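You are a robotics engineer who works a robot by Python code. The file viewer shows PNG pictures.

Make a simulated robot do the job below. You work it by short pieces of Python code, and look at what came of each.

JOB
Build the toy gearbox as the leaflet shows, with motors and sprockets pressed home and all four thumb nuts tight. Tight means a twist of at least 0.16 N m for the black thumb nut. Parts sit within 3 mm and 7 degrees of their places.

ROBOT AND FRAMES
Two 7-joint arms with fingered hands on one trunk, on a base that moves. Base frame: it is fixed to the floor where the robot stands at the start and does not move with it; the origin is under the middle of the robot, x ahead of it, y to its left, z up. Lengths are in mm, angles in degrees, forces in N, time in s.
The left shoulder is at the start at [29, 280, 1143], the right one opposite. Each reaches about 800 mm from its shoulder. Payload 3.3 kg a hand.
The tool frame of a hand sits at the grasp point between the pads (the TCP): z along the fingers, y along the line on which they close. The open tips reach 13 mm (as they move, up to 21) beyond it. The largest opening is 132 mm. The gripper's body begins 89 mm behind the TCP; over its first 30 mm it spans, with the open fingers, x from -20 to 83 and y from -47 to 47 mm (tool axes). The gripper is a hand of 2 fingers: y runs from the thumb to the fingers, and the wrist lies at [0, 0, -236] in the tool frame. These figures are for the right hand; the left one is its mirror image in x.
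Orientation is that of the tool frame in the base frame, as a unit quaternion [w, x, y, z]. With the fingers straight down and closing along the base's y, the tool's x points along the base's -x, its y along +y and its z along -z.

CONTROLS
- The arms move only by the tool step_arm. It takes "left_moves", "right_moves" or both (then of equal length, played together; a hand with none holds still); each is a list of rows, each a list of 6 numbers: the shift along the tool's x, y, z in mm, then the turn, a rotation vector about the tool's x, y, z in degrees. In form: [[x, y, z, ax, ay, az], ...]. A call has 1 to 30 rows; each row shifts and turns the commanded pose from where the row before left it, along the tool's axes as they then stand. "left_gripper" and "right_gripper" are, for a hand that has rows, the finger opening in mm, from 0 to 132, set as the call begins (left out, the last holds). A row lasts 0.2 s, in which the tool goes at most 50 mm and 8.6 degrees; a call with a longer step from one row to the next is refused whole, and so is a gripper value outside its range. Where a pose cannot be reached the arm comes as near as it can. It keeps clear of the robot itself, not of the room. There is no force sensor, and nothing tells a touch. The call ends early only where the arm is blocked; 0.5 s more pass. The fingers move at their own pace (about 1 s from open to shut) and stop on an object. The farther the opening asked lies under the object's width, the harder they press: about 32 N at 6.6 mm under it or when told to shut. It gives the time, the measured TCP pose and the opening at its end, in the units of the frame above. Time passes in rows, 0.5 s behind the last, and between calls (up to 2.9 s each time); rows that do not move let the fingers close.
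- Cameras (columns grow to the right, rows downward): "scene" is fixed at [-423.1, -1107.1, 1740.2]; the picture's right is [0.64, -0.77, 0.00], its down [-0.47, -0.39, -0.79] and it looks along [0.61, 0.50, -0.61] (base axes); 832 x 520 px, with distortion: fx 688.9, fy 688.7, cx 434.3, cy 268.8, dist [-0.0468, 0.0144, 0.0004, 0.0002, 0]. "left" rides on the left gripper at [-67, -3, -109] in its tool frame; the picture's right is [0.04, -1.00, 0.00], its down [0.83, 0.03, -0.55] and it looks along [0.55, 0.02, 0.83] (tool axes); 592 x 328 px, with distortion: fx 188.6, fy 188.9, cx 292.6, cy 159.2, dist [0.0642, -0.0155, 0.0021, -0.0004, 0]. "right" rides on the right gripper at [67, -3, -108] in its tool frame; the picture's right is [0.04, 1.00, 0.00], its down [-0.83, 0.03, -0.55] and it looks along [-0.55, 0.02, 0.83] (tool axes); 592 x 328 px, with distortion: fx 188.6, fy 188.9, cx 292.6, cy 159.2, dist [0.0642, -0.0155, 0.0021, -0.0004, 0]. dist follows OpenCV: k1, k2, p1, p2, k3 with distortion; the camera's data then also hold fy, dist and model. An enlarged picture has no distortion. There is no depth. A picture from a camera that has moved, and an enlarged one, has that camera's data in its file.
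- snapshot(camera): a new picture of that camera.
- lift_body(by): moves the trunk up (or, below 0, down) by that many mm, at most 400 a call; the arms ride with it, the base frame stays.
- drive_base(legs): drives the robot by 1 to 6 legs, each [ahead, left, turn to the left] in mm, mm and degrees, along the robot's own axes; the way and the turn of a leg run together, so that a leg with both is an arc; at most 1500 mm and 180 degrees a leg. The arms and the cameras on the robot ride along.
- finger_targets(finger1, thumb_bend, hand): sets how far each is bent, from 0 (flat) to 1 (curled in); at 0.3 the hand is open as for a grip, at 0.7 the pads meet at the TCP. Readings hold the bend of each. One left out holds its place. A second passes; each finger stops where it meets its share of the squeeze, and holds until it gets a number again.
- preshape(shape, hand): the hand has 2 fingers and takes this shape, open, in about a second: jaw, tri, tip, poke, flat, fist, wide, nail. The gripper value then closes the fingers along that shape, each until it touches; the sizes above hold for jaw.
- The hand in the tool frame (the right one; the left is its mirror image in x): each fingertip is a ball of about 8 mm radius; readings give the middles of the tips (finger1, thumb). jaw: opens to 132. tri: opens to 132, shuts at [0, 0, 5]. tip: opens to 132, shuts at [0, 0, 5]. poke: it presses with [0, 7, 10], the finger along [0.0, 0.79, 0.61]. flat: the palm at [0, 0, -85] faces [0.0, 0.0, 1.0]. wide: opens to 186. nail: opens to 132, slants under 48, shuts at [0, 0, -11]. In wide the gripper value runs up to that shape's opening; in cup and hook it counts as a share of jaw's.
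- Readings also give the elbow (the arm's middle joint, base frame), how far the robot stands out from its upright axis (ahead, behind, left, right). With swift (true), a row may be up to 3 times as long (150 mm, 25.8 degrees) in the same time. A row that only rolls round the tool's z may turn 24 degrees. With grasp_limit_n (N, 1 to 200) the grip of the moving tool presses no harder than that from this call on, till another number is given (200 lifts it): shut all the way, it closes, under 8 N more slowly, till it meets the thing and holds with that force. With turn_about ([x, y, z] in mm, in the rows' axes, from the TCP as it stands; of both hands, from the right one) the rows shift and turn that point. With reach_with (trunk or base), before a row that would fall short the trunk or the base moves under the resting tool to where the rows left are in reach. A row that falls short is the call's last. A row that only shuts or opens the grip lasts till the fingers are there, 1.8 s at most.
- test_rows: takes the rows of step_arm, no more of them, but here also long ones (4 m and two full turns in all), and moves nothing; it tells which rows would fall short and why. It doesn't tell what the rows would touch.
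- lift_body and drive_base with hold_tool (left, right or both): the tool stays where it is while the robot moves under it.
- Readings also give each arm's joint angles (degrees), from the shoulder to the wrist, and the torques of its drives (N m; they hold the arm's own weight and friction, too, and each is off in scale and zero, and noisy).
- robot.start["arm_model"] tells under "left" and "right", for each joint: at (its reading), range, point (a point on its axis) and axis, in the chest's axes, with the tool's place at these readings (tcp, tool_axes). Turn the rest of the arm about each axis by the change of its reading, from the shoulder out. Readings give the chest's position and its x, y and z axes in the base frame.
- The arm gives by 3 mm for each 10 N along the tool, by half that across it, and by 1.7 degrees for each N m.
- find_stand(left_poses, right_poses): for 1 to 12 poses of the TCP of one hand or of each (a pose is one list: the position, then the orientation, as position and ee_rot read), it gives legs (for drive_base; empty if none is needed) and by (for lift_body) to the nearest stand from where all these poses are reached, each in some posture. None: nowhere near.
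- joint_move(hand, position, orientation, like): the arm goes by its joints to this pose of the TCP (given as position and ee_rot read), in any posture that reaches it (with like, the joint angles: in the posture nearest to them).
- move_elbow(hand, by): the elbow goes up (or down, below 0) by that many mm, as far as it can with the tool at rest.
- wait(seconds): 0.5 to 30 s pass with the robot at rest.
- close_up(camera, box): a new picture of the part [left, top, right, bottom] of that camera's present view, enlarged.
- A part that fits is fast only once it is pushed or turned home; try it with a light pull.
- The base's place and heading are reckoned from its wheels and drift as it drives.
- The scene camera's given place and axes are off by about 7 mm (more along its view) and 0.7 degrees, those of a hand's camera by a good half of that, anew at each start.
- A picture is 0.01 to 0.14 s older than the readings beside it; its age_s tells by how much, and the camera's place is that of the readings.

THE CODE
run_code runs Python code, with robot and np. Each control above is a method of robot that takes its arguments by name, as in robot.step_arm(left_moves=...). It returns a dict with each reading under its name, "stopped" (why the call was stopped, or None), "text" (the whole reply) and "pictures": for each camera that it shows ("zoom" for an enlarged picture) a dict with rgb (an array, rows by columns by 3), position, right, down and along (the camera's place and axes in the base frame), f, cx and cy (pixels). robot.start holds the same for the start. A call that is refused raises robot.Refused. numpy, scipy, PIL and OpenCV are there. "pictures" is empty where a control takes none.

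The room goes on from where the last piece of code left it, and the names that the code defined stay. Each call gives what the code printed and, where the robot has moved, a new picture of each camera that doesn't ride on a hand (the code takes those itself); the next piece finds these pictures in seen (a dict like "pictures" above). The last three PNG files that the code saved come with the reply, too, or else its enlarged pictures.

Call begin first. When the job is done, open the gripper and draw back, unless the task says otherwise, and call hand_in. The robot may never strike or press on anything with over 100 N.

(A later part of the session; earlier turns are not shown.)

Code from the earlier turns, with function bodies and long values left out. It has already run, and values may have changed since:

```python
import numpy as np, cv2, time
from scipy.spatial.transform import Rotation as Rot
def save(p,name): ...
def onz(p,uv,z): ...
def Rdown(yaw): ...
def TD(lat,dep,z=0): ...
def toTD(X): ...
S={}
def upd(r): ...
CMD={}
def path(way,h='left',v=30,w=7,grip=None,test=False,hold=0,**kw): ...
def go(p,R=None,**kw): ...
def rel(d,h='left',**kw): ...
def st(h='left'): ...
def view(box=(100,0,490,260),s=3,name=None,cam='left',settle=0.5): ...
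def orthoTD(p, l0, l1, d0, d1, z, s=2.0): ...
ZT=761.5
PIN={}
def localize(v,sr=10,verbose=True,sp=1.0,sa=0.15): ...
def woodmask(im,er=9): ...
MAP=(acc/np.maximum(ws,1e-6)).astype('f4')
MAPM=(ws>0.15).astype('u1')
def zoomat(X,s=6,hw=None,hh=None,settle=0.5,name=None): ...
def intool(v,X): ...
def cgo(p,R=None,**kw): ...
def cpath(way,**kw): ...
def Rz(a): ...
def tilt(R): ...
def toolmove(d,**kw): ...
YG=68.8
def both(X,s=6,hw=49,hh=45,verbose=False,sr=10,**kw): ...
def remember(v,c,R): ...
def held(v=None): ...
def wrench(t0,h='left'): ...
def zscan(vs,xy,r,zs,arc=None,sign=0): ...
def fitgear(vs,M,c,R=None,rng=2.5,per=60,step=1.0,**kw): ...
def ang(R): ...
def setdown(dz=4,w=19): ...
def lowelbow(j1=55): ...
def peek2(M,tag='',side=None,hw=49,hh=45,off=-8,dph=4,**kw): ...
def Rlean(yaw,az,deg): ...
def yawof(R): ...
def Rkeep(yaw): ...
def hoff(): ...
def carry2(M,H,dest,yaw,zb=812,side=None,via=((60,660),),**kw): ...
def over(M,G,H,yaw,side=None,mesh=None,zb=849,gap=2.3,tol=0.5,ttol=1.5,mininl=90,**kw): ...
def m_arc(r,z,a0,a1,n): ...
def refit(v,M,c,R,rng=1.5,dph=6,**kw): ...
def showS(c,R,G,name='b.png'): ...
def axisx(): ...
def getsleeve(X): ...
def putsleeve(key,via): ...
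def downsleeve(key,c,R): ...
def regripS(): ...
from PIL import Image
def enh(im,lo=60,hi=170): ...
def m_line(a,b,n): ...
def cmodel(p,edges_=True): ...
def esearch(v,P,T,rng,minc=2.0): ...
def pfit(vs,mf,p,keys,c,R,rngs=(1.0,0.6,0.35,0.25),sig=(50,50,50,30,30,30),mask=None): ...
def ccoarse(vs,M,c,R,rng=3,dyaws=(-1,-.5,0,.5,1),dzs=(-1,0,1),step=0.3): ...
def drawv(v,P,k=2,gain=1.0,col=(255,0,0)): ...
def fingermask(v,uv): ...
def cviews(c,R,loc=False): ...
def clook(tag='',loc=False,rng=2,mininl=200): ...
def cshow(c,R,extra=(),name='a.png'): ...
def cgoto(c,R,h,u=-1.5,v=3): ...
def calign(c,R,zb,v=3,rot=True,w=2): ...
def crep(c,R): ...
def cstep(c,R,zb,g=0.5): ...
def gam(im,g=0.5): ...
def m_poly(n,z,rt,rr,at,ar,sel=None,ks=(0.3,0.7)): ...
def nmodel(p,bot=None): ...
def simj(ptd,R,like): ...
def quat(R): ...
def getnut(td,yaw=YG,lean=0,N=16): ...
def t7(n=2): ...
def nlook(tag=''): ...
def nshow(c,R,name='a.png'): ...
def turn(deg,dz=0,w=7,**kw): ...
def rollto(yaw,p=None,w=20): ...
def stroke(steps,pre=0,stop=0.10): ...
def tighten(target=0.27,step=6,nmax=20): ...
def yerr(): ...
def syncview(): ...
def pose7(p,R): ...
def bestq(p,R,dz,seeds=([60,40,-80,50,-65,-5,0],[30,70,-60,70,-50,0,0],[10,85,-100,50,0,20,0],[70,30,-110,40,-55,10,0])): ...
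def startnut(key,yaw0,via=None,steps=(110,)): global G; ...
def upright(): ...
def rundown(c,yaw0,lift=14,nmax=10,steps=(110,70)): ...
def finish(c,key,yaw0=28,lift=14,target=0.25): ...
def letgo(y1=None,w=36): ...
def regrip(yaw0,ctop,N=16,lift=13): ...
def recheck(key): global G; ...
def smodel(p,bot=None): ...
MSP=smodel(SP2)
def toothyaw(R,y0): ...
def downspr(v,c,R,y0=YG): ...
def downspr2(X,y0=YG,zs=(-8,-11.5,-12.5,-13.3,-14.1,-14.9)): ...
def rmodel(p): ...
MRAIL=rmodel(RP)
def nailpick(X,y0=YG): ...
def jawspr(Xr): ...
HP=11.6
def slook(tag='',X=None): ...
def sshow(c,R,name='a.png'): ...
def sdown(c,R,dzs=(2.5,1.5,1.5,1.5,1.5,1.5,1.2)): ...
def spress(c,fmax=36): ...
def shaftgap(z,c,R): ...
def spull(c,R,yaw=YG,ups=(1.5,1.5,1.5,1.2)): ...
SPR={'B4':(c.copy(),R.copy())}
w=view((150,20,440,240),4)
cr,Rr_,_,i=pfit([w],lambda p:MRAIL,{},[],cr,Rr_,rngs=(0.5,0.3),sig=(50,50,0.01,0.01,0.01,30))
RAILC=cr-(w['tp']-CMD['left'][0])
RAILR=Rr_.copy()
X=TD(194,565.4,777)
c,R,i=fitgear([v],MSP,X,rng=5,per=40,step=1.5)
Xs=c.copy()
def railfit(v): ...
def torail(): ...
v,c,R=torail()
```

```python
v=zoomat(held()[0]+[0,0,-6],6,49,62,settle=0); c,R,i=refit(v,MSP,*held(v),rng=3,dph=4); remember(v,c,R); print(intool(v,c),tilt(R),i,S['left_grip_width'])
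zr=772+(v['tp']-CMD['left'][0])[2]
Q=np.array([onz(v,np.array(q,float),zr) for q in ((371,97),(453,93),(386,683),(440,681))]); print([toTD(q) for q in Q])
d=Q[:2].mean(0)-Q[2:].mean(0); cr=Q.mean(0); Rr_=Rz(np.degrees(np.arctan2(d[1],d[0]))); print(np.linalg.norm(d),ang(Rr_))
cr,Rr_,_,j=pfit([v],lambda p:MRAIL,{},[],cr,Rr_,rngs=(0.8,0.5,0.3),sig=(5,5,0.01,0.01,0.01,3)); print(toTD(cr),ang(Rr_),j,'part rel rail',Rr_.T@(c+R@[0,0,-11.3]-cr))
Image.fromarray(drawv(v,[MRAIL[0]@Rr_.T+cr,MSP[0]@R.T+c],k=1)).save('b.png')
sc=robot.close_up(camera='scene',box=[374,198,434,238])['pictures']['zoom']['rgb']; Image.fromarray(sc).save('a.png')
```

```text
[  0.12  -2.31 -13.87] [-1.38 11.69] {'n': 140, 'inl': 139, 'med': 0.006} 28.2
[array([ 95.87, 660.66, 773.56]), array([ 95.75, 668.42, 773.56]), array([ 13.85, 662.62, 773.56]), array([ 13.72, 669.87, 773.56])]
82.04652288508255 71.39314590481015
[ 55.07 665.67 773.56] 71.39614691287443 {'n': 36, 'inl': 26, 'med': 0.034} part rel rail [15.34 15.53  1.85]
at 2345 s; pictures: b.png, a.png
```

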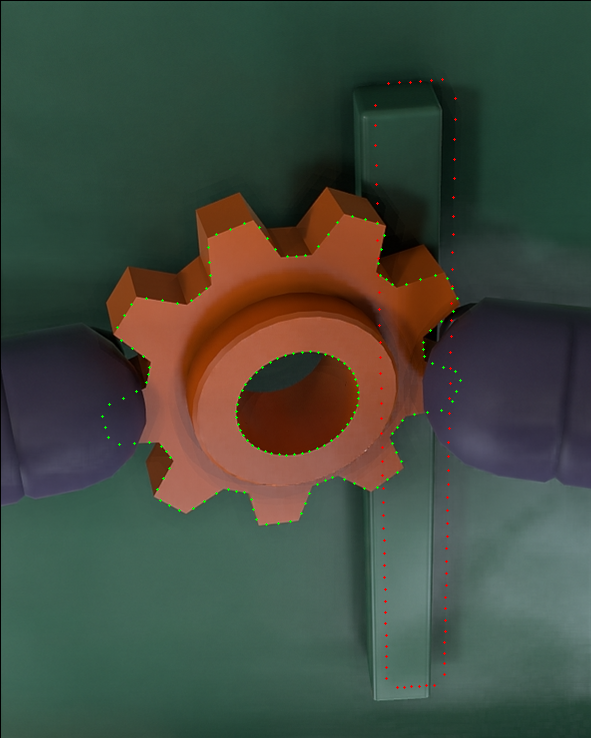

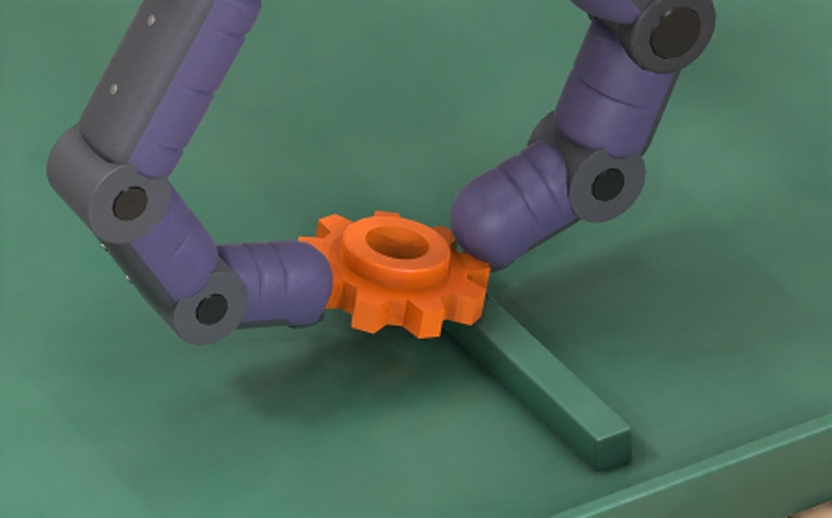

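```python
Q=np.array([onz(v,np.array(q,float),zr) for q in ((360,113),(441,110),(374,700),(428,698))])
d=Q[:2].mean(0)-Q[2:].mean(0); cr=Q.mean(0); Rr_=Rz(np.degrees(np.arctan2(d[1],d[0]))); print(np.linalg.norm(d),ang(Rr_))
cr,Rr_,_,j=pfit([v],lambda p:MRAIL,{},[],cr,Rr_,rngs=(0.8,0.5,0.3),sig=(5,5,0.01,0.01,0.01,3)); print(toTD(cr),ang(Rr_),j,'part rel rail',Rr_.T@(c+R@[0,0,-11.3]-cr))
assert j['inl']>20
RAILC=cr-(v['tp']-CMD['left'][0]); RAILR=Rr_.copy(); print(toTD(RAILC))
p,Rc=CMD['left']; hp,hR=S['held']; Rp=Rc@hR
ax=np.cross(Rp[:,2],[0,0,1]); Q_=Rot.from_rotvec(ax/np.linalg.norm(ax)*np.radians(8)).as_matrix(); Rn=Q_@Rc
bot=hp+hR@[0,0,-11.3]; zb=S['ztop0']-11.3+7; b0=p+Rc@bot; tgt=np.r_[(RAILC+RAILR@[10,0,0])[:2],zb+4.5]
print('bottom now',b0[2]-zb)
path([(p+TD(0,-1.5,4.5),Rc),(tgt-Rn@bot,Rn)],v=4,w=3)
v=zoomat(held()[0]+[0,0,-6],6,49,62); c,R,i=refit(v,MSP,*held(v),rng=3,dph=4); remember(v,c,R); cr_,Rr2,_,j=railfit(v)
off=Rr2.T@(c+R@[0,0,-11.3]-cr_); print('over rail',off,'tilt',tilt(R),i,j,intool(v,c),S['left_grip_width'])
Image.fromarray(drawv(v,[MRAIL[0]@Rr2.T+cr_,MSP[0]@R.T+c],k=1)).save('b.png')
```

```text
83.7674345671441 71.02642272341363
[ 52.52 664.16 773.56] 71.00069146374899 {'n': 74, 'inl': 61, 'med': 0.023} part rel rail [17.76 14.1   1.85]
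[ 49.86 662.41 772.  ]
bottom now 1.642818837250843
over rail [9.83 0.32 4.12] tilt [-0.1   4.22] {'n': 139, 'inl': 137, 'med': 0.008} {'n': 73, 'inl': 40, 'med': 0.044} [  0.1   -2.6  -13.24] 27.1
at 2347 s; pictures: scene, b.png
```

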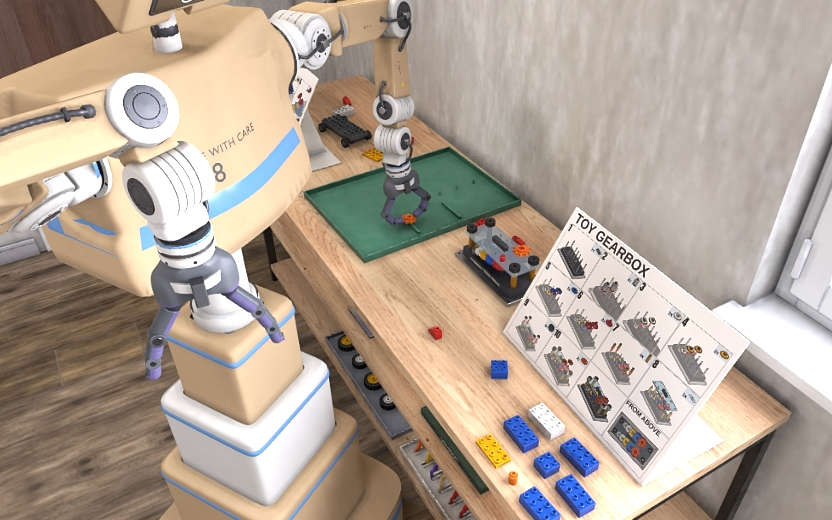

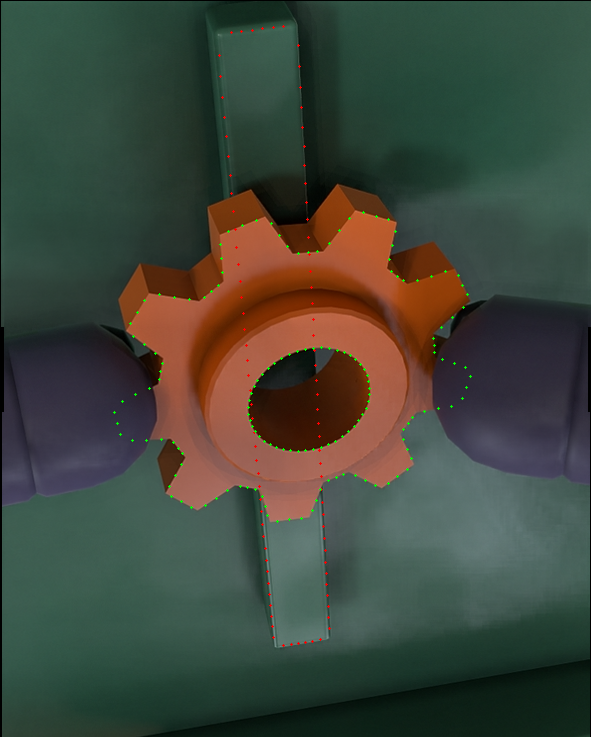

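```python
rel([0,0,-3.7],v=1.5); toolmove([0,0,0],grip=44); rel([0,0,6],v=3); rel([0,0,12],v=6); go(CMD['left'][0],Rdown(YG+2),w=4)
X=np.r_[(cr_+Rr2@[off[0],0,0])[:2],cr_[2]+12.0]
v=zoomat(X+[0,0,-6],6,49,62); c,R,i=fitgear([v],MSP,X,rng=4,per=40,step=1.5); cr_,Rr2,_,j=railfit(v)
print('on rail',Rr2.T@(c-cr_),tilt(R),i); save(v,'a.png'); Xr=c.copy()
assert i['inl']>130 and np.abs(tilt(R)).max()<1
ok=jawspr(Xr); print(ok)
```

```text
on rail [ 9.   -1.21 12.14] [-0.04  0.06] {'n': 155, 'inl': 155, 'med': 0.007}
[ 59.11 664.2  783.96] [-0.02  0.02] {'n': 156, 'inl': 155, 'med': 0.008} [[0.5, 29.7, 5.2], [-0.3, -29.9, 4.2]]
want [ 0.2 -0.2 -1.8]
down [ 0.05  0.26 -2.2 ] tilt [-0.03  0.04] 155 w 43.2 [[0.5, 29.7, 5.2], [-0.3, -29.9, 4.2]] t 2361.1
closed [ 0.11 -0.75 -3.18] tilt [0.01 0.85] 142 w 31.0 [[0.0, 22.4, 5.2], [0.2, -23.2, 3.5]] t 2363.4
lifted [ 0.11 -0.75 -3.18] tilt [-0.02  0.88] 141 w 31.0 [[0.0, 22.4, 5.2], [0.2, -23.2, 3.5]] t 2364.7
tested [ 0.11 -0.75 -3.18] tilt [0.01 1.02] 142 w 31.0 [[0.0, 22.4, 5.2], [0.2, -23.2, 3.5]] t 2367.0
tested [ 0.12 -0.14 -3.29] tilt [-0.31 -0.26] 141 w 31.0 [[0.0, 22.4, 5.2], [0.1, -21.6, 5.1]] t 2370.7
True
at 2371 s; pictures: scene, a.png, c.png
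```

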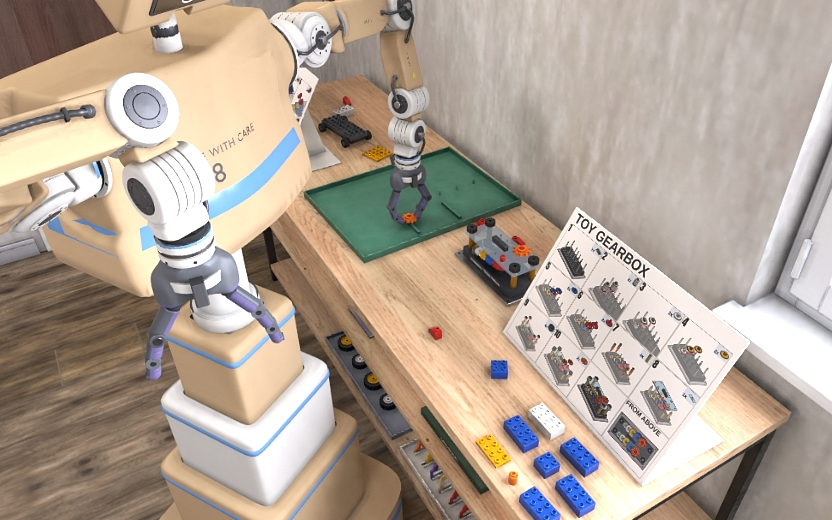

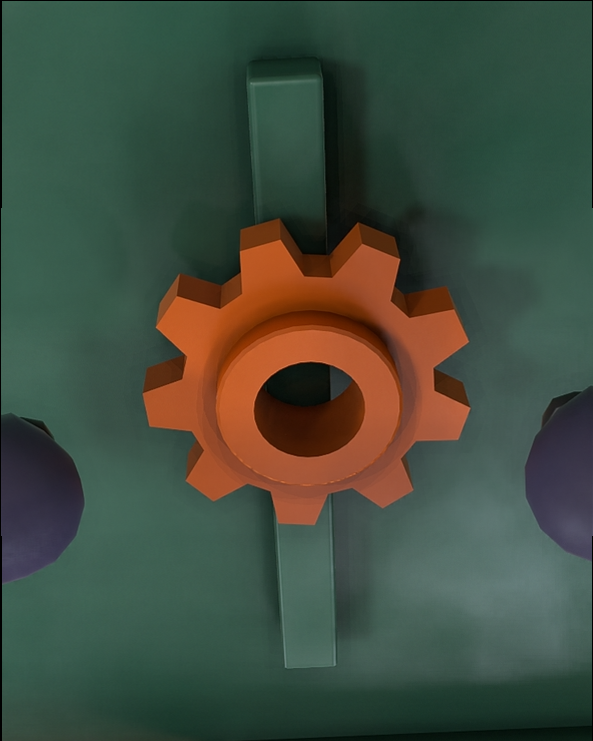

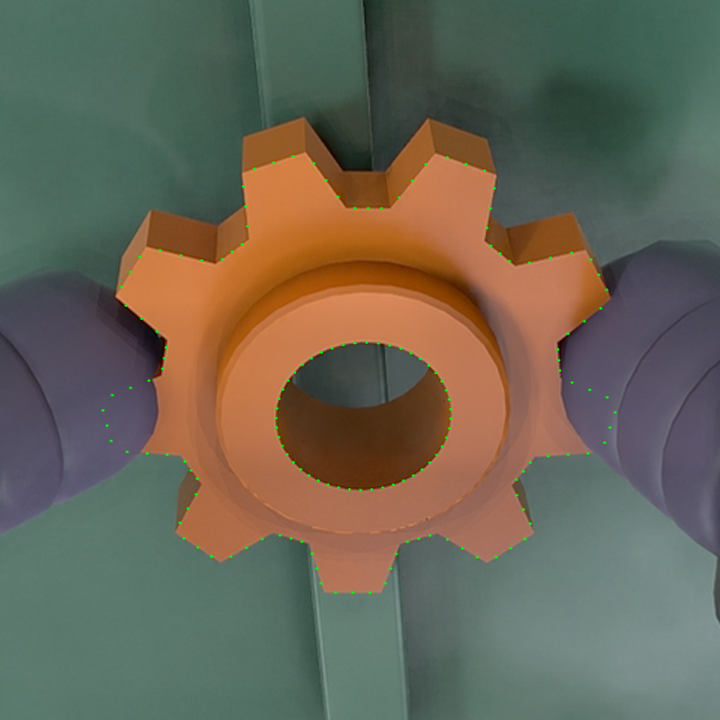

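```python
ok=carry2(MSP,HP,(-130,640),YG-33,zb=795,via=((0,645),),off=-4); print(ok); assert ok
G=np.r_[PIN['F4'][:2],844.7]
c,R=over(MSP,G,HP,YG-33,zb=858,gap=2.0,tol=0.6,ttol=0.7,mininl=100); syncview()
c,R=sdown(c,R,dzs=(2.5,1.5,1.5,1.5,max(0.1,c[2]-7-850.3))); assert c[2]<852
toolmove([0,0,0],grip=39); rel([0,0,8],v=3); rel([0,0,16],v=8)
c,R,i=slook('rest',X=np.r_[G[:2],846.5]); syncview(); sshow(c,R); print(shaftgap(S['wz'][1],c,R))
```

```text
carried [ 0.16 -0.05 -3.14] tilt [ 0.26 -0.67] 140 w 31.0 [[0.0, 22.4, 5.2], [0.1, -21.6, 5.1]] t 2374.0
left p [ 558.9 -336.8  804.2] TD [-127.57  639.95  804.2 ] yaw 35.6 err [ 0.77  2.31  0.89 -0.15 -0.29 -0.16] w 31.0 q [30.1, 71.1, -68.1, 105.1, -57.5, -25.3, -42.1] chz 1312.3 t 2374.0
True
Traceback (most recent call last):
  File "code209", line 4, in <module>
    c,R=over(MSP,G,HP,YG-33,zb=858,gap=2.0,tol=0.6,ttol=0.7,mininl=100); syncview()
        ~~~~^^^^^^^^^^^^^^^^^^^^^^^^^^^^^^^^^^^^^^^^^^^^^^^^^^^^^^^^^^^
  File "code126", line 25, in over
    c,R=lookpart(M,side,mininl=mininl,rng=2.5,**kw); report(c,R,G,pt); assert np.abs(tilt(R)).max()<9
        ~~~~~~~~^^^^^^^^^^^^^^^^^^^^^^^^^^^^^^^^^^^
  File "code89", line 3, in lookpart
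    w,z=both(held()[0],6,hw,hh,verbose=verbose); c,R,i=refit(z,M,*held(z),rng=rng,dph=dph,side=side,**kw)
        ~~~~^^^^^^^^^^^^^^^^^^^^^^^^^^^^^^^^^^^
TypeError: 'numpy.ndarray' object is not callable
at 2378 s; pictures: scene, c.png
```

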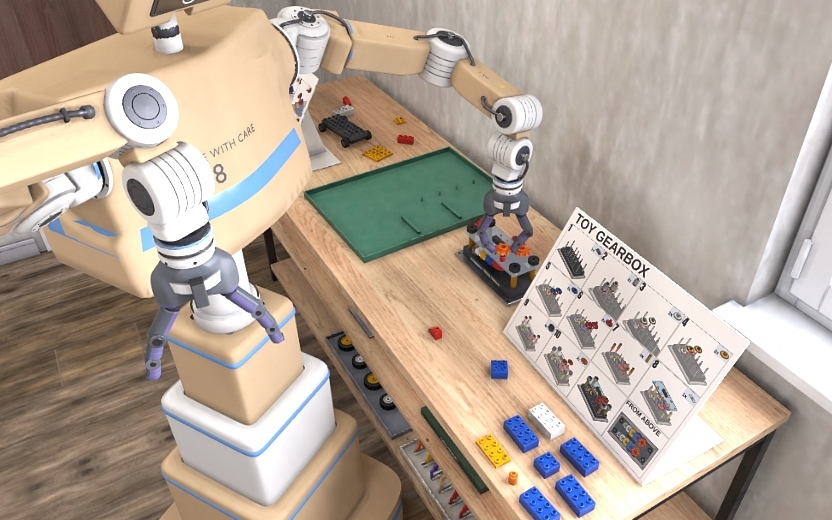

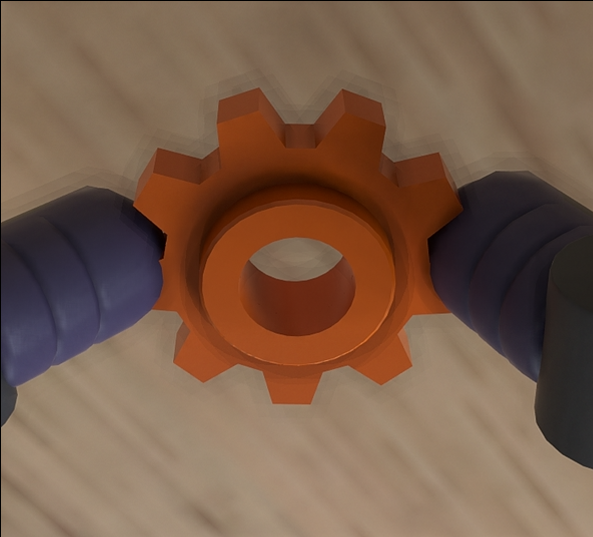

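```python
import gc,types,dis
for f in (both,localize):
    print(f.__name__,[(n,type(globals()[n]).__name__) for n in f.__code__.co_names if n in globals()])
print([ (o.__name__,o.__code__.co_filename) for o in gc.get_objects() if isinstance(o,types.FunctionType) and o.__name__ in ('hp','bot','ax','cr','off','Q','tgt')])
users=[n for n,f in globals().items() if isinstance(f,types.FunctionType) and 'hp' in f.__code__.co_names]; print(users)
import linecache
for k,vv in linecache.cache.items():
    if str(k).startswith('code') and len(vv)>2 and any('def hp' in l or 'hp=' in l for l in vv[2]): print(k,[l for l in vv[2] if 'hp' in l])
dis.dis(localize)
```

```text
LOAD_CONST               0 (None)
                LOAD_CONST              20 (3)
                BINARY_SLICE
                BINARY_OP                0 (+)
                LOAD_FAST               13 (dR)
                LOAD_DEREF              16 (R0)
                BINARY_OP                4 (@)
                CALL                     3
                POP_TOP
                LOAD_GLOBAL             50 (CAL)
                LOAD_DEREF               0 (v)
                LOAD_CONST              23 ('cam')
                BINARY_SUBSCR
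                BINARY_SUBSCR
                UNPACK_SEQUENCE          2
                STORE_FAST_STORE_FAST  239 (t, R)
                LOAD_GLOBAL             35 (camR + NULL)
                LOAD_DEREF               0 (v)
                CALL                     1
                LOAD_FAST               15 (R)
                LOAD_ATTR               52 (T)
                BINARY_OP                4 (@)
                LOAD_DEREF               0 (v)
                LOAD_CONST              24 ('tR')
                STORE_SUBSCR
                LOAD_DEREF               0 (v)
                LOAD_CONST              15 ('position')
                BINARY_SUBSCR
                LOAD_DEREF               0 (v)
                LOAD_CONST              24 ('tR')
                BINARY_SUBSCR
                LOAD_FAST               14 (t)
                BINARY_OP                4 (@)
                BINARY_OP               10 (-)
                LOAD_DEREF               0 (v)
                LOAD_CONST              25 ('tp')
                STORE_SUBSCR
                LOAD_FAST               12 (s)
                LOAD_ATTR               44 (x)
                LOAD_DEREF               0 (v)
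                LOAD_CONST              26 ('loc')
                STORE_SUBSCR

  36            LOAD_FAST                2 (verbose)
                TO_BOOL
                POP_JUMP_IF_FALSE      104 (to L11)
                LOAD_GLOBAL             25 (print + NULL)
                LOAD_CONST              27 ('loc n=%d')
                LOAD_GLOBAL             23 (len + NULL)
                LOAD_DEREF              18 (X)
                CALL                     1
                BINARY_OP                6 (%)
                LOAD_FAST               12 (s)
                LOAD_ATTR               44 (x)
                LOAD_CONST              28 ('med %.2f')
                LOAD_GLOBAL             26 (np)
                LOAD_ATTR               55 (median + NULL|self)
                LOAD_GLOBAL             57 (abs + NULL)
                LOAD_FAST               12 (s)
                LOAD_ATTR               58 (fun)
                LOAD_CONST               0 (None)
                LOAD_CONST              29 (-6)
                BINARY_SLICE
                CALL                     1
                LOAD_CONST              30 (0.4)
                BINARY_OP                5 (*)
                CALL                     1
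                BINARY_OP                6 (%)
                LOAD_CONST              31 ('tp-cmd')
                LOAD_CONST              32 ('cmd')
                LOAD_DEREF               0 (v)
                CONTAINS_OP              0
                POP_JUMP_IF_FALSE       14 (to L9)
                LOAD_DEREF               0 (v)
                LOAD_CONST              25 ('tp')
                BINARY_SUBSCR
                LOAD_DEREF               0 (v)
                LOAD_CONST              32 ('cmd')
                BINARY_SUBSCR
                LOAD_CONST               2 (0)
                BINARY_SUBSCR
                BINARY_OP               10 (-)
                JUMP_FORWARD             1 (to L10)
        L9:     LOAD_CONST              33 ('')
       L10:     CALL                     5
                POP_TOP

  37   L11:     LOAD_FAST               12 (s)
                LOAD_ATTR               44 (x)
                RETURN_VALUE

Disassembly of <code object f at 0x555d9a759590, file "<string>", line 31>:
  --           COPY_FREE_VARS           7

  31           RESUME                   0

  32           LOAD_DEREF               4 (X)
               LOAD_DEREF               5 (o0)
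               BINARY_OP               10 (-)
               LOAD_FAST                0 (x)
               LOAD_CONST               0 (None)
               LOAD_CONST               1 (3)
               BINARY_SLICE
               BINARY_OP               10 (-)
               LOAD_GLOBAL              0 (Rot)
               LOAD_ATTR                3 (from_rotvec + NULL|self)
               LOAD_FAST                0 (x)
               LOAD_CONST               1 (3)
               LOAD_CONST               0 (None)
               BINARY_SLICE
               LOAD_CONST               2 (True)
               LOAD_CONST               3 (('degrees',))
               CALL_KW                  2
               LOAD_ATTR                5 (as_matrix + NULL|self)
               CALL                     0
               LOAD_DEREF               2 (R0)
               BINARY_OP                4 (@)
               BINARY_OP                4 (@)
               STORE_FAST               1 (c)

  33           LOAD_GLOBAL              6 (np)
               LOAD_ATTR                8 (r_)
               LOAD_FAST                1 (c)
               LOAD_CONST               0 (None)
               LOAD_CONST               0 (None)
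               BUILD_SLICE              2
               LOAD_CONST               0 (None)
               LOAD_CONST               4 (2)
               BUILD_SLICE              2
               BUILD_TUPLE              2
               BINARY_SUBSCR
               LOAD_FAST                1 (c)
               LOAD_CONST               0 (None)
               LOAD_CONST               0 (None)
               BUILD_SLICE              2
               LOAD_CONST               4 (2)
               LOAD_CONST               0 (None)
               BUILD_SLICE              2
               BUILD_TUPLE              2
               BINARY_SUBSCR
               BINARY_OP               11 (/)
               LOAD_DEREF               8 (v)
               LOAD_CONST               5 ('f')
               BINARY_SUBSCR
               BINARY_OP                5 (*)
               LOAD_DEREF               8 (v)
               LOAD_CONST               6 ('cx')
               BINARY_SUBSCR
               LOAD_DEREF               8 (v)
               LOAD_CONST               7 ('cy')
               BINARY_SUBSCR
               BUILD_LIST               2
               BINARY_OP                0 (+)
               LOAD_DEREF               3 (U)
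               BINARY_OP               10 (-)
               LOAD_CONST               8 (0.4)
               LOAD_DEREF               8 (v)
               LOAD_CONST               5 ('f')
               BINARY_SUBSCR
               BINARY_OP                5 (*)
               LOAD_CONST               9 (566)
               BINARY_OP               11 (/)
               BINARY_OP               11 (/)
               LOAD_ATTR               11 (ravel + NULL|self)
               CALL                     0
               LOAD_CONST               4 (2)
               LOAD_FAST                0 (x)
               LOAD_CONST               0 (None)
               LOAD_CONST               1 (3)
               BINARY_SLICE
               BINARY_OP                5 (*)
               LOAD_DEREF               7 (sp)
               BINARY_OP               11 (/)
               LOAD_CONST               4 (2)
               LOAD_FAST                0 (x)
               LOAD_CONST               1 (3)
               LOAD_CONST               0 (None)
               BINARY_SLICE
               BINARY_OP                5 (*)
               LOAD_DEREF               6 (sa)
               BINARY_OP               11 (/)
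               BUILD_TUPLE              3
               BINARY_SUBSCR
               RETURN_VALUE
at 2378 s; pictures: none, as the robot has not moved
```

```python
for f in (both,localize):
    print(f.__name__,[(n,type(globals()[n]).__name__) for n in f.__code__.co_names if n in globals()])
print([ (o.__name__,o.__code__.co_filename) for o in gc.get_objects() if isinstance(o,types.FunctionType) and o.__name__ in ('hp','bot','ax','cr','off','Q','tgt')])
users=[n for n,f in list(globals().items()) if isinstance(f,types.FunctionType) and 'hp' in f.__code__.co_names]; print(users)
ins=list(dis.get_instructions(localize)); 
for k,x in enumerate(ins):
    if x.argval=='hp': print(' | '.join('%s %s'%(y.opname.replace('LOAD_','L'),y.argrepr) for y in ins[max(0,k-45):k+60]))
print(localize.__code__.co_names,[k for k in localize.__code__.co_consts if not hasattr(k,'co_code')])
```

```text
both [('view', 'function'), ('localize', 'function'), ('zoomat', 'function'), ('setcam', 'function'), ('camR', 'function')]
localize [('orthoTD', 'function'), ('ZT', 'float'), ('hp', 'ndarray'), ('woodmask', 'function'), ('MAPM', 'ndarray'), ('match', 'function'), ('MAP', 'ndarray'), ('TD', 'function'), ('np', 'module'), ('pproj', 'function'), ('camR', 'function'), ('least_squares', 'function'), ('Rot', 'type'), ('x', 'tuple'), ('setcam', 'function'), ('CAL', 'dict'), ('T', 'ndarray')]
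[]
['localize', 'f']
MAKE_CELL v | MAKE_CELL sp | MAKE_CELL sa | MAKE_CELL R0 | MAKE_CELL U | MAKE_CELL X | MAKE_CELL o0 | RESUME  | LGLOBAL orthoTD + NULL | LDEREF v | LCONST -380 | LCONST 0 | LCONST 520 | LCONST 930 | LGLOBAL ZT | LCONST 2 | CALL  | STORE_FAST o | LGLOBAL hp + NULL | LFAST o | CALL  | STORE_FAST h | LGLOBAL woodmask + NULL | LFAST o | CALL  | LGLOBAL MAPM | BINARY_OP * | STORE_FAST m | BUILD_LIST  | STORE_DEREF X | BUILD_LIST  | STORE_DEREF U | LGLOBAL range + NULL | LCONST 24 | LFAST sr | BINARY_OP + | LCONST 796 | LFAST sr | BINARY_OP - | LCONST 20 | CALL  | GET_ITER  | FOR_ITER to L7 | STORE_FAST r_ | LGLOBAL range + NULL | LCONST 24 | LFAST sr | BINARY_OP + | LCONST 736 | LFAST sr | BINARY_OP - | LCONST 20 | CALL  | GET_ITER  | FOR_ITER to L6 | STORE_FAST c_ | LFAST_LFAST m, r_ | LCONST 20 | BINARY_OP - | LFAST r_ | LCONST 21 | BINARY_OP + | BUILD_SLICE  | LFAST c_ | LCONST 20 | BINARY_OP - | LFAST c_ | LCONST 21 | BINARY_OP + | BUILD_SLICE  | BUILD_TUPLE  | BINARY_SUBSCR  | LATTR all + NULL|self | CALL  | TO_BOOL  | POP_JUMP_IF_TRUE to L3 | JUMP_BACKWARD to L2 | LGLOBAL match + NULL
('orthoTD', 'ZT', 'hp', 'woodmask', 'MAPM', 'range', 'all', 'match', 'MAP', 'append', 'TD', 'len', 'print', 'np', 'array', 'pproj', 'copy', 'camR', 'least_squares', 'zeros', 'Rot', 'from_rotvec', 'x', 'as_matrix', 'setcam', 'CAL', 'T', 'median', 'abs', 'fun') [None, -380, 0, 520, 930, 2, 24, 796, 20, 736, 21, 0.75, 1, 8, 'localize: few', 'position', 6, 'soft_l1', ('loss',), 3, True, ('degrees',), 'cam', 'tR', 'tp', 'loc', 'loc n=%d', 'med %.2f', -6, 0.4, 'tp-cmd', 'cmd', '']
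at 2378 s; pictures: none, as the robot has not moved
```

```python
import copy
wv=S['wz'][0]; o_=orthoTD(wv,-380,0,520,930,ZT,2); m_=(woodmask(o_)*MAPM)>0; m_=cv2.erode(m_.astype(np.uint8),np.ones((25,25),np.uint8))>0
print(o_.shape,o_.dtype,MAP.dtype,MAP.shape,m_.sum(),MAP[m_].std())
res=[]
for lg in (0,1):
    for s1 in (0.01,0.6,0.8,1.0,1.3):
        for s2 in (3,4,5,6,8,12):
            g=o_.astype(np.float32).mean(-1); g=np.log(g+5) if lg else g
            h=cv2.GaussianBlur(g,(0,0),s1)-cv2.GaussianBlur(g,(0,0),s2); res.append((np.corrcoef(h[m_],MAP[m_])[0,1],lg,s1,s2,h[m_].std()))
res.sort(reverse=True); print(res[:5]); _,LG_,S1_,S2_,_=res[0]
def hp(o):
    g=o.astype(np.float32).mean(-1); g=np.log(g+5) if LG_ else g
    return (cv2.GaussianBlur(g,(0,0),S1_)-cv2.GaussianBlur(g,(0,0),S2_)).astype(MAP.dtype)
w2=copy.deepcopy(wv); t0=w2['tp'].copy(); localize(w2,verbose=True); print(w2['tp']-t0)
```

```text
(820, 760, 3) uint8 float32 (820, 760) 122599 0.024048965
[(np.float64(0.9774034445876231), 1, 1.0, 6, np.float32(0.023712559)), (np.float64(0.9768610332811578), 1, 0.8, 6, np.float32(0.02472121)), (np.float64(0.9767937471389913), 1, 1.3, 5, np.float32(0.019479228)), (np.float64(0.9753066553722078), 1, 1.3, 6, np.float32(0.022017911)), (np.float64(0.9750440318106974), 1, 1.0, 5, np.float32(0.02126028))]
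loc n=232 [ 0.06 -0.11  0.02  0.03  0.01 -0.01] med 0.13 tp-cmd [-0.38 -0.45 -0.25]
[ 0.03 -0.05 -0.01]
at 2378 s; pictures: none, as the robot has not moved
```

```python
c,R=over(MSP,G,HP,YG-33,zb=858,gap=2.0,tol=0.6,ttol=0.7,mininl=100); syncview()
c,R=sdown(c,R,dzs=(2.5,1.5,1.5,1.5,max(0.1,c[2]-7-850.3))); assert c[2]<852
toolmove([0,0,0],grip=39); rel([0,0,8],v=3); rel([0,0,16],v=8)
c,R,i=slook('rest',X=np.r_[G[:2],846.5]); syncview(); sshow(c,R); print(shaftgap(S['wz'][1],c,R))
```

```text
{'n': 142, 'inl': 138, 'med': 0.023} in tool [ 0.21  0.01 -3.05] tp-cmd [ 0.28 -0.75  0.17] w 31.0
part-goal lat 0.17 dep -0.68 z 13.38 tilt [ 0.53 -0.8 ]
{'n': 140, 'inl': 137, 'med': 0.015} in tool [ 0.16  0.01 -3.14] tp-cmd [ 0.58 -0.53  0.53] w 31.0
part-goal lat 0.38 dep 0.22 z 2.45 tilt [-0.26  0.15]
dn0 top 856.25 xy [0.11 0.3 ] tilt [-0.31  0.11] intool [ 0.16  0.01 -3.16] tp-cmd [-0.05  0.16 -0.02] w 31.0 137
    give 0.00 [-0.3  -0.03 -0.08]
dn1 top 854.53 xy [0.12 0.32] tilt [-0.32  0.14] intool [ 0.15 -0.07 -3.14] tp-cmd [ 0.08  0.25 -0.22] w 31.1 137
    give -0.22 [-0.26  0.02  0.09]
dn2 top 852.74 xy [0.07 0.4 ] tilt [-0.3   0.15] intool [ 0.16 -0.07 -3.13] tp-cmd [ 0.12  0.49 -0.5 ] w 31.1 137
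    give -0.51 [-0.36  0.02 -0.11]
dn3 top 851.31 xy [0.13 0.12] tilt [-0.3   0.13] intool [ 0.17 -0.07 -3.11] tp-cmd [ 0.25  0.41 -0.41] w 31.1 137
    give -0.44 [-0.36 -0.05 -0.15]
dn4 top 849.63 xy [-0.1  0.4] tilt [-0.3   0.14] intool [ 0.16 -0.07 -3.12] tp-cmd [ 0.09  0.73 -0.66] w 31.1 137
    give -0.67 [-0.81 -0.28 -0.61]
rest top 846.06 xy [0.2  0.33] tilt [-0.24 -0.  ] intool [-0.1  -0.74 24.83] tp-cmd [ 0.29  0.32 -0.26] w 38.4 143
(-1.5, 37.7)
at 2390 s; pictures: scene, b.png, a.png
```

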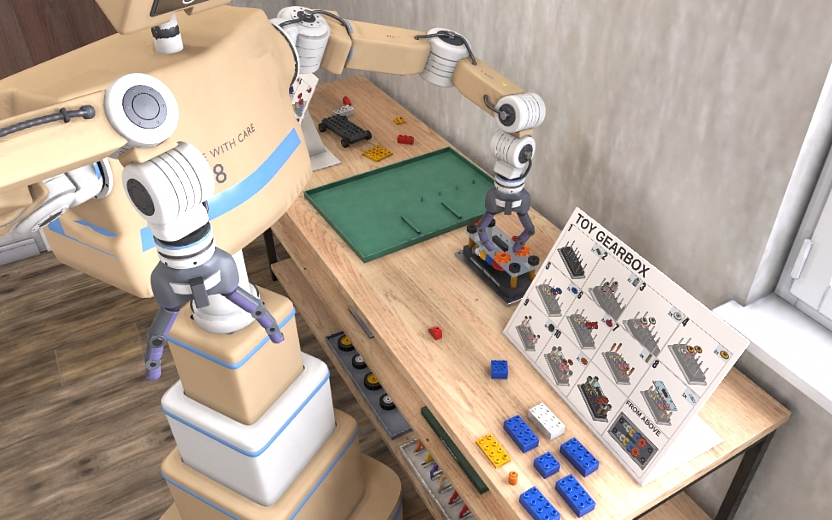

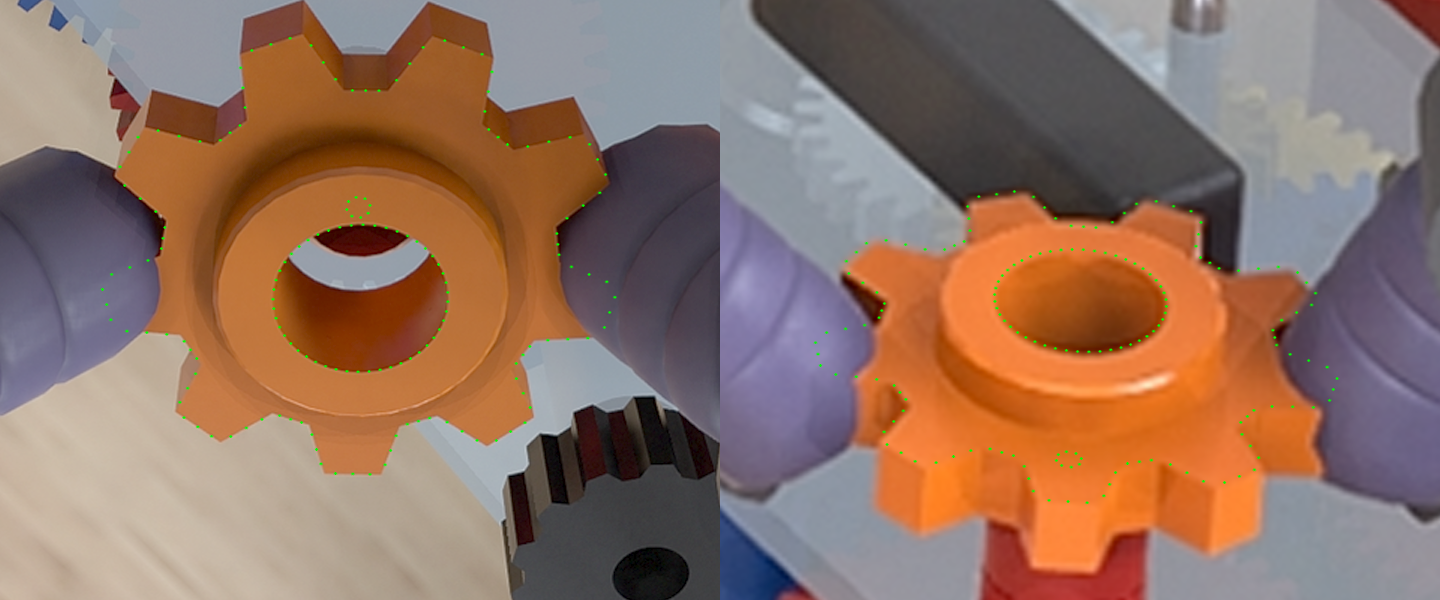

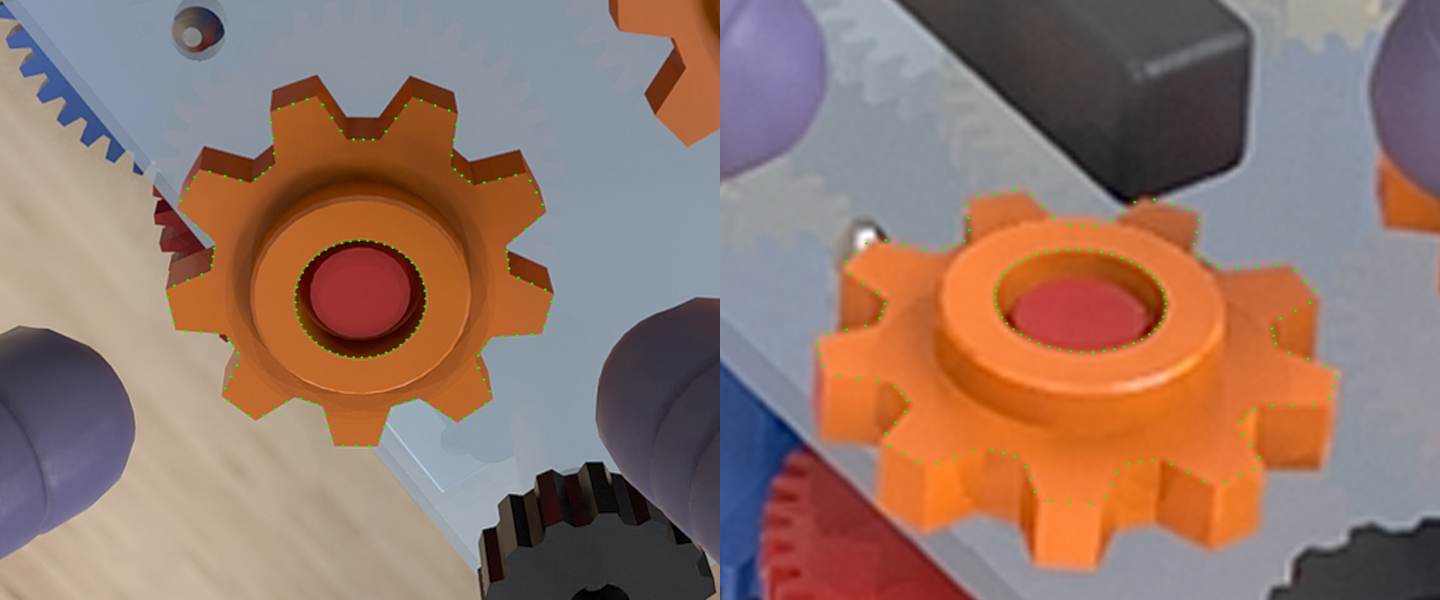

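```python
go(CMD['left'][0],Rdown(YG),w=7)
c,R=spress(c)
go(CMD['left'][0],Rdown(YG-33),w=7)
c,R=spull(c,R,yaw=YG-33,ups=(1.5,1.5,1.5,1.2,0.8)); SPR['F4']=(c.copy(),R.copy())
```

```text
[[-0.5, 5.8, 5.2], [-0.2, -3.5, 3.0]]
d 1.0 F [-0.76 -1.15  5.79] tcp 859.1 spr top 846.11 [-0.32  0.27] [-1.39 -0.27] 72 tcp xy [-0.58 -0.04] [[-0.5, 5.8, 5.2], [-0.2, -3.5, 3.0]]
d 3.0 F [ 0.36 -0.96  9.86] tcp 858.7 spr top 846.00 [-0.58  0.01] [-1.43 -0.97] 69 tcp xy [-0.84 -0.51] [[-0.5, 5.8, 5.2], [-0.2, -3.5, 3.0]]
d 5.0 F [ 1.37 -1.16 16.21] tcp 858.6 spr top 846.04 [-0.72 -0.01] [-1.85 -1.15] 67 tcp xy [-1.02 -0.62] [[-0.5, 5.8, 5.2], [-0.2, -3.5, 3.0]]
d 7.0 F [ 0.66 -1.06 18.67] tcp 858.3 spr top 845.96 [-0.92  0.24] [-2.59 -0.75] 72 tcp xy [-1.28 -0.44] [[0.4, 6.2, 4.2], [0.0, -3.1, 3.3]]
d 9.0 F [ 1.58 -1.89 24.75] tcp 858.1 spr top 845.91 [-1.12  0.2 ] [-3.38 -0.87] 73 tcp xy [-1.51 -0.5 ] [[0.4, 6.2, 4.2], [0.0, -3.1, 3.3]]
d 11.0 F [ 3.03 -2.03 30.67] tcp 858.0 spr top 845.89 [-1.24  0.25] [-3.47 -0.84] 71 tcp xy [-1.66 -0.39] [[0.4, 6.2, 4.2], [0.0, -3.1, 3.3]]
d 12.5 F [ 3.   -1.9  31.12] tcp 857.9 spr top 845.93 [-1.32  0.32] [-3.87 -0.71] 71 tcp xy [-1.8  -0.24] [[0.4, 6.2, 4.2], [0.0, -3.1, 3.3]]
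d 14.0 F [ 3.39 -2.28 33.73] tcp 857.8 spr top 845.94 [-1.39  0.41] [-4.14 -0.66] 73 tcp xy [-1.92 -0.08] [[0.4, 6.2, 4.2], [0.0, -3.1, 3.3]]
d 15.5 F [ 3.86 -2.31 38.23] tcp 857.5 spr top 845.93 [-1.54  0.33] [-4.46 -0.74] 68 tcp xy [-2.14  0.1 ] [[0.4, 6.2, 4.2], [0.0, -3.1, 3.3]]
after top 846.19 xy [0.41 0.61] tilt [-0.2   0.14] intool [-0.1  -0.43 27.57] tp-cmd [ 0.22 -0.27 -0.9 ] w 38.1 147
(np.float64(844.7000000000006), np.float32(51.55146), np.float32(14.494505))
above top 846.11 xy [0.34 0.48] tilt [-0.17 -0.05] intool [ 0.71  0.35 10.35] tp-cmd [0.26 0.56 0.26] w 38.1 147
near top 846.15 xy [0.36 0.5 ] tilt [-0.09  0.01] intool [ 0.22 -0.52  2.27] tp-cmd [ 0.49 -0.29  0.12] w 38.1 149
down top 846.17 xy [0.38 0.49] tilt [-0.19 -0.02] intool [-0.22  0.08  1.31] tp-cmd [ 0.   -0.3   0.55] w 38.1 146
[-0.05 -0.08  0.17] (-1.5, 39.1)
closed top 846.33 xy [0.03 0.73] tilt [-1.11  0.97] intool [-0.25 -0.08  1.13] tp-cmd [-0.28 -0.21  0.51] w 30.4 131
up 1.5 top 846.94 xy [0.01 0.94] tilt [-0.61  1.21] intool [-0.24 -0.08  1.76] tp-cmd [-0.3  -0.    0.26] w 30.4 133
     shaft below top (-1.5, 39.9) F [ 0.38 -0.2  -1.31]
up 3.0 top 848.19 xy [0.35 0.5 ] tilt [-0.28  1.06] intool [-0.27 -0.08  1.81] tp-cmd [ 0.02 -0.45  0.06] w 30.4 133
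     shaft below top (-1.5, 39.7) F [ 0.34  0.3  -0.54]
up 4.5 top 849.49 xy [0.16 0.85] tilt [-0.5  1. ] intool [-0.26 -0.08  1.8 ] tp-cmd [-0.16 -0.1  -0.14] w 30.4 133
     shaft below top (-1.5, 40.2) F [ 0.11  0.24 -1.03]
up 5.7 top 850.66 xy [0.48 0.24] tilt [0.01 0.55] intool [-0.24 -0.02  1.92] tp-cmd [ 0.13 -0.65 -0.06] w 30.4 132
     shaft below top (-1.5, 40.4) F [-0.19  0.48 -1.37]
up 6.5 top 850.75 xy [0.39 0.51] tilt [-0.31  0.58] intool [-0.25  0.    2.03] tp-cmd [ 0.03 -0.36 -0.66] w 30.4 133
     shaft below top (-1.5, 38.8) F [ 0.17  0.16 -1.28]
rest top 846.08 xy [0.24 0.29] tilt [-0.19 -0.05] intool [ 0.04  0.11 24.69] tp-cmd [-0.06 -0.32  0.21] w 38.5 146
(-1.5, 37.5)
at 2428 s; pictures: scene, b.png, a.png
```

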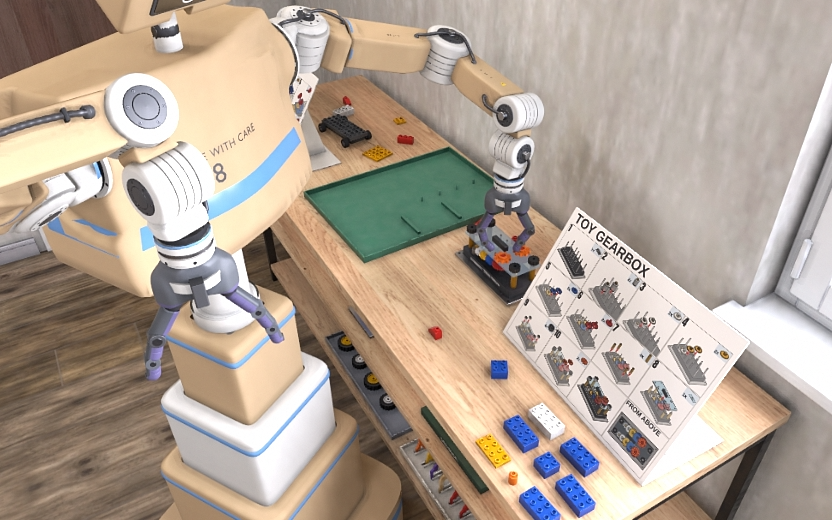

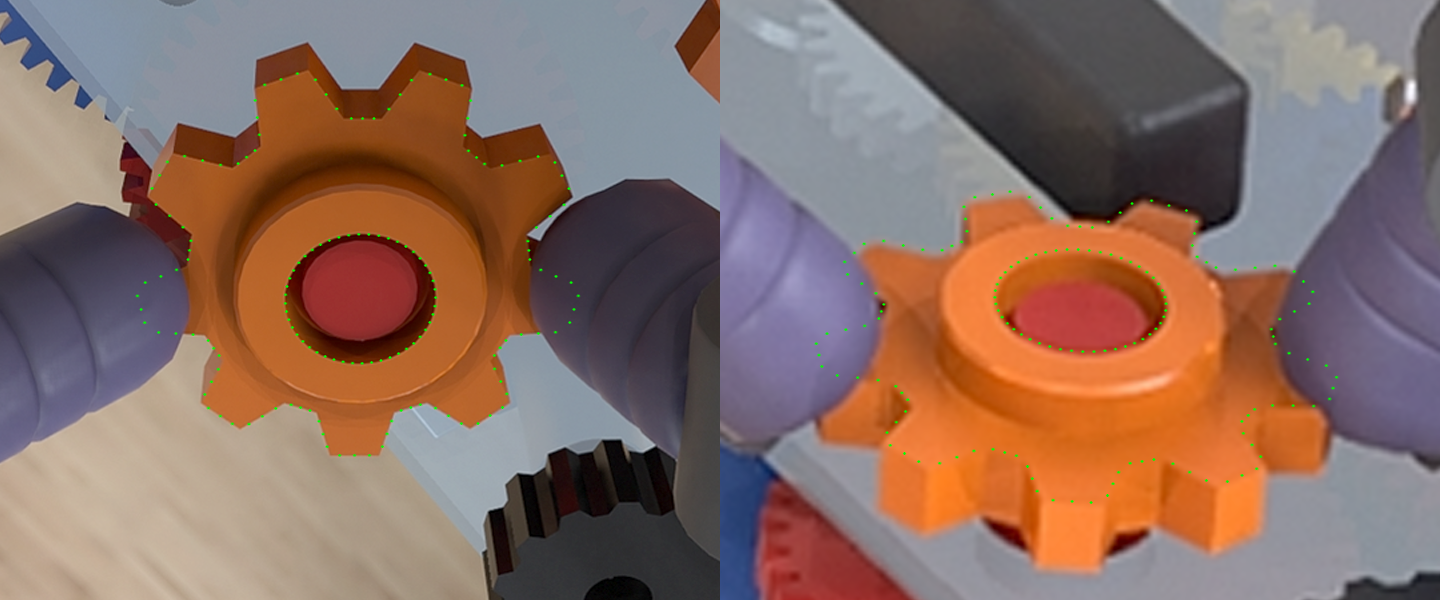

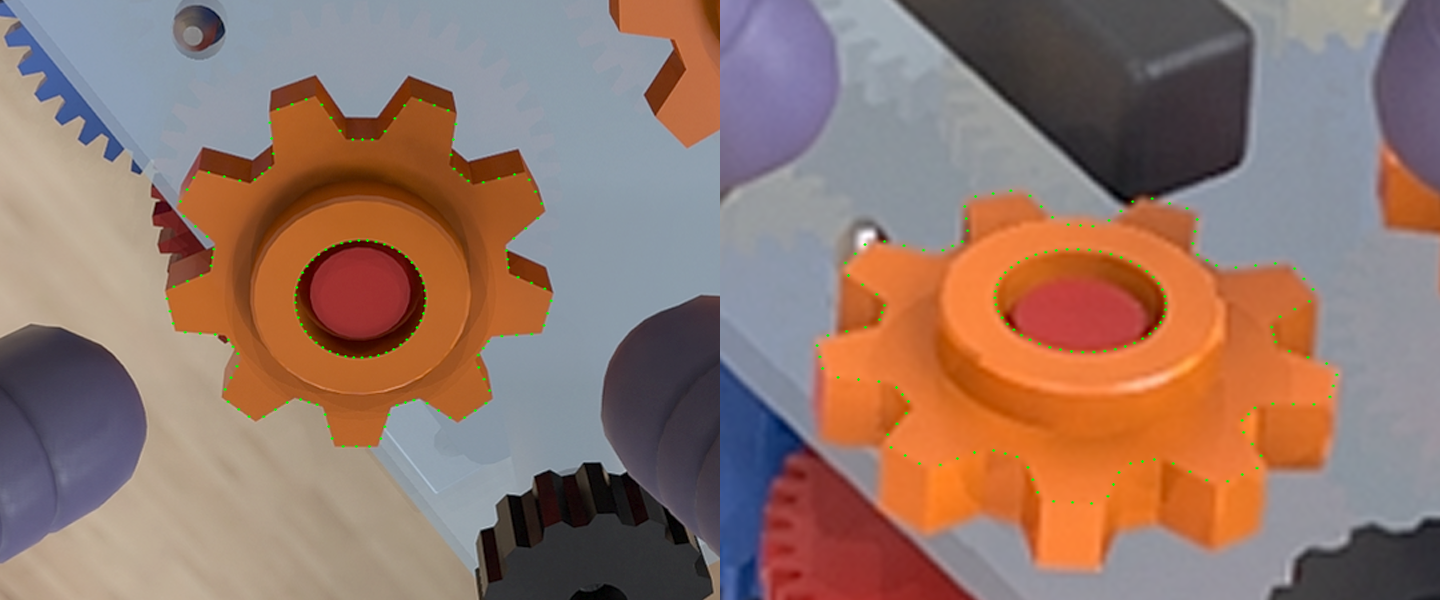

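```python
r=rel([0,0,20],v=10)
cgo(TD(-150,720,890),Rdown(YG))
lowelbow()
cgo(TD(-40,600,950),Rdown(YG))
print(st())
z=robot.close_up(camera='scene',box=[440,200,570,305])
```

```text
left p [ 626.5 -385.7  888.7] TD [-150.68  720.11  888.7 ] yaw 68.7 err [-0.12 -0.68 -1.3  -0.16  0.03 -0.15] w 38.5 q [31.2, 71.7, -41.4, 96.1, -82.2, -16.7, -16.2] chz 1310.9 t 2431.3
left p [ 551.8 -239.7  949.6] TD [-38.61 600.37 949.6 ] yaw 68.6 err [ 0.82  1.18 -0.4  -0.28 -0.19 -0.24] w 38.5 q [23.2, 105.6, -59.1, 142.6, -55.5, -17.6, 4.5] chz 1314.4 t 2432.9
None
at 2433 s; pictures: scene, 8797_zoom.png
```

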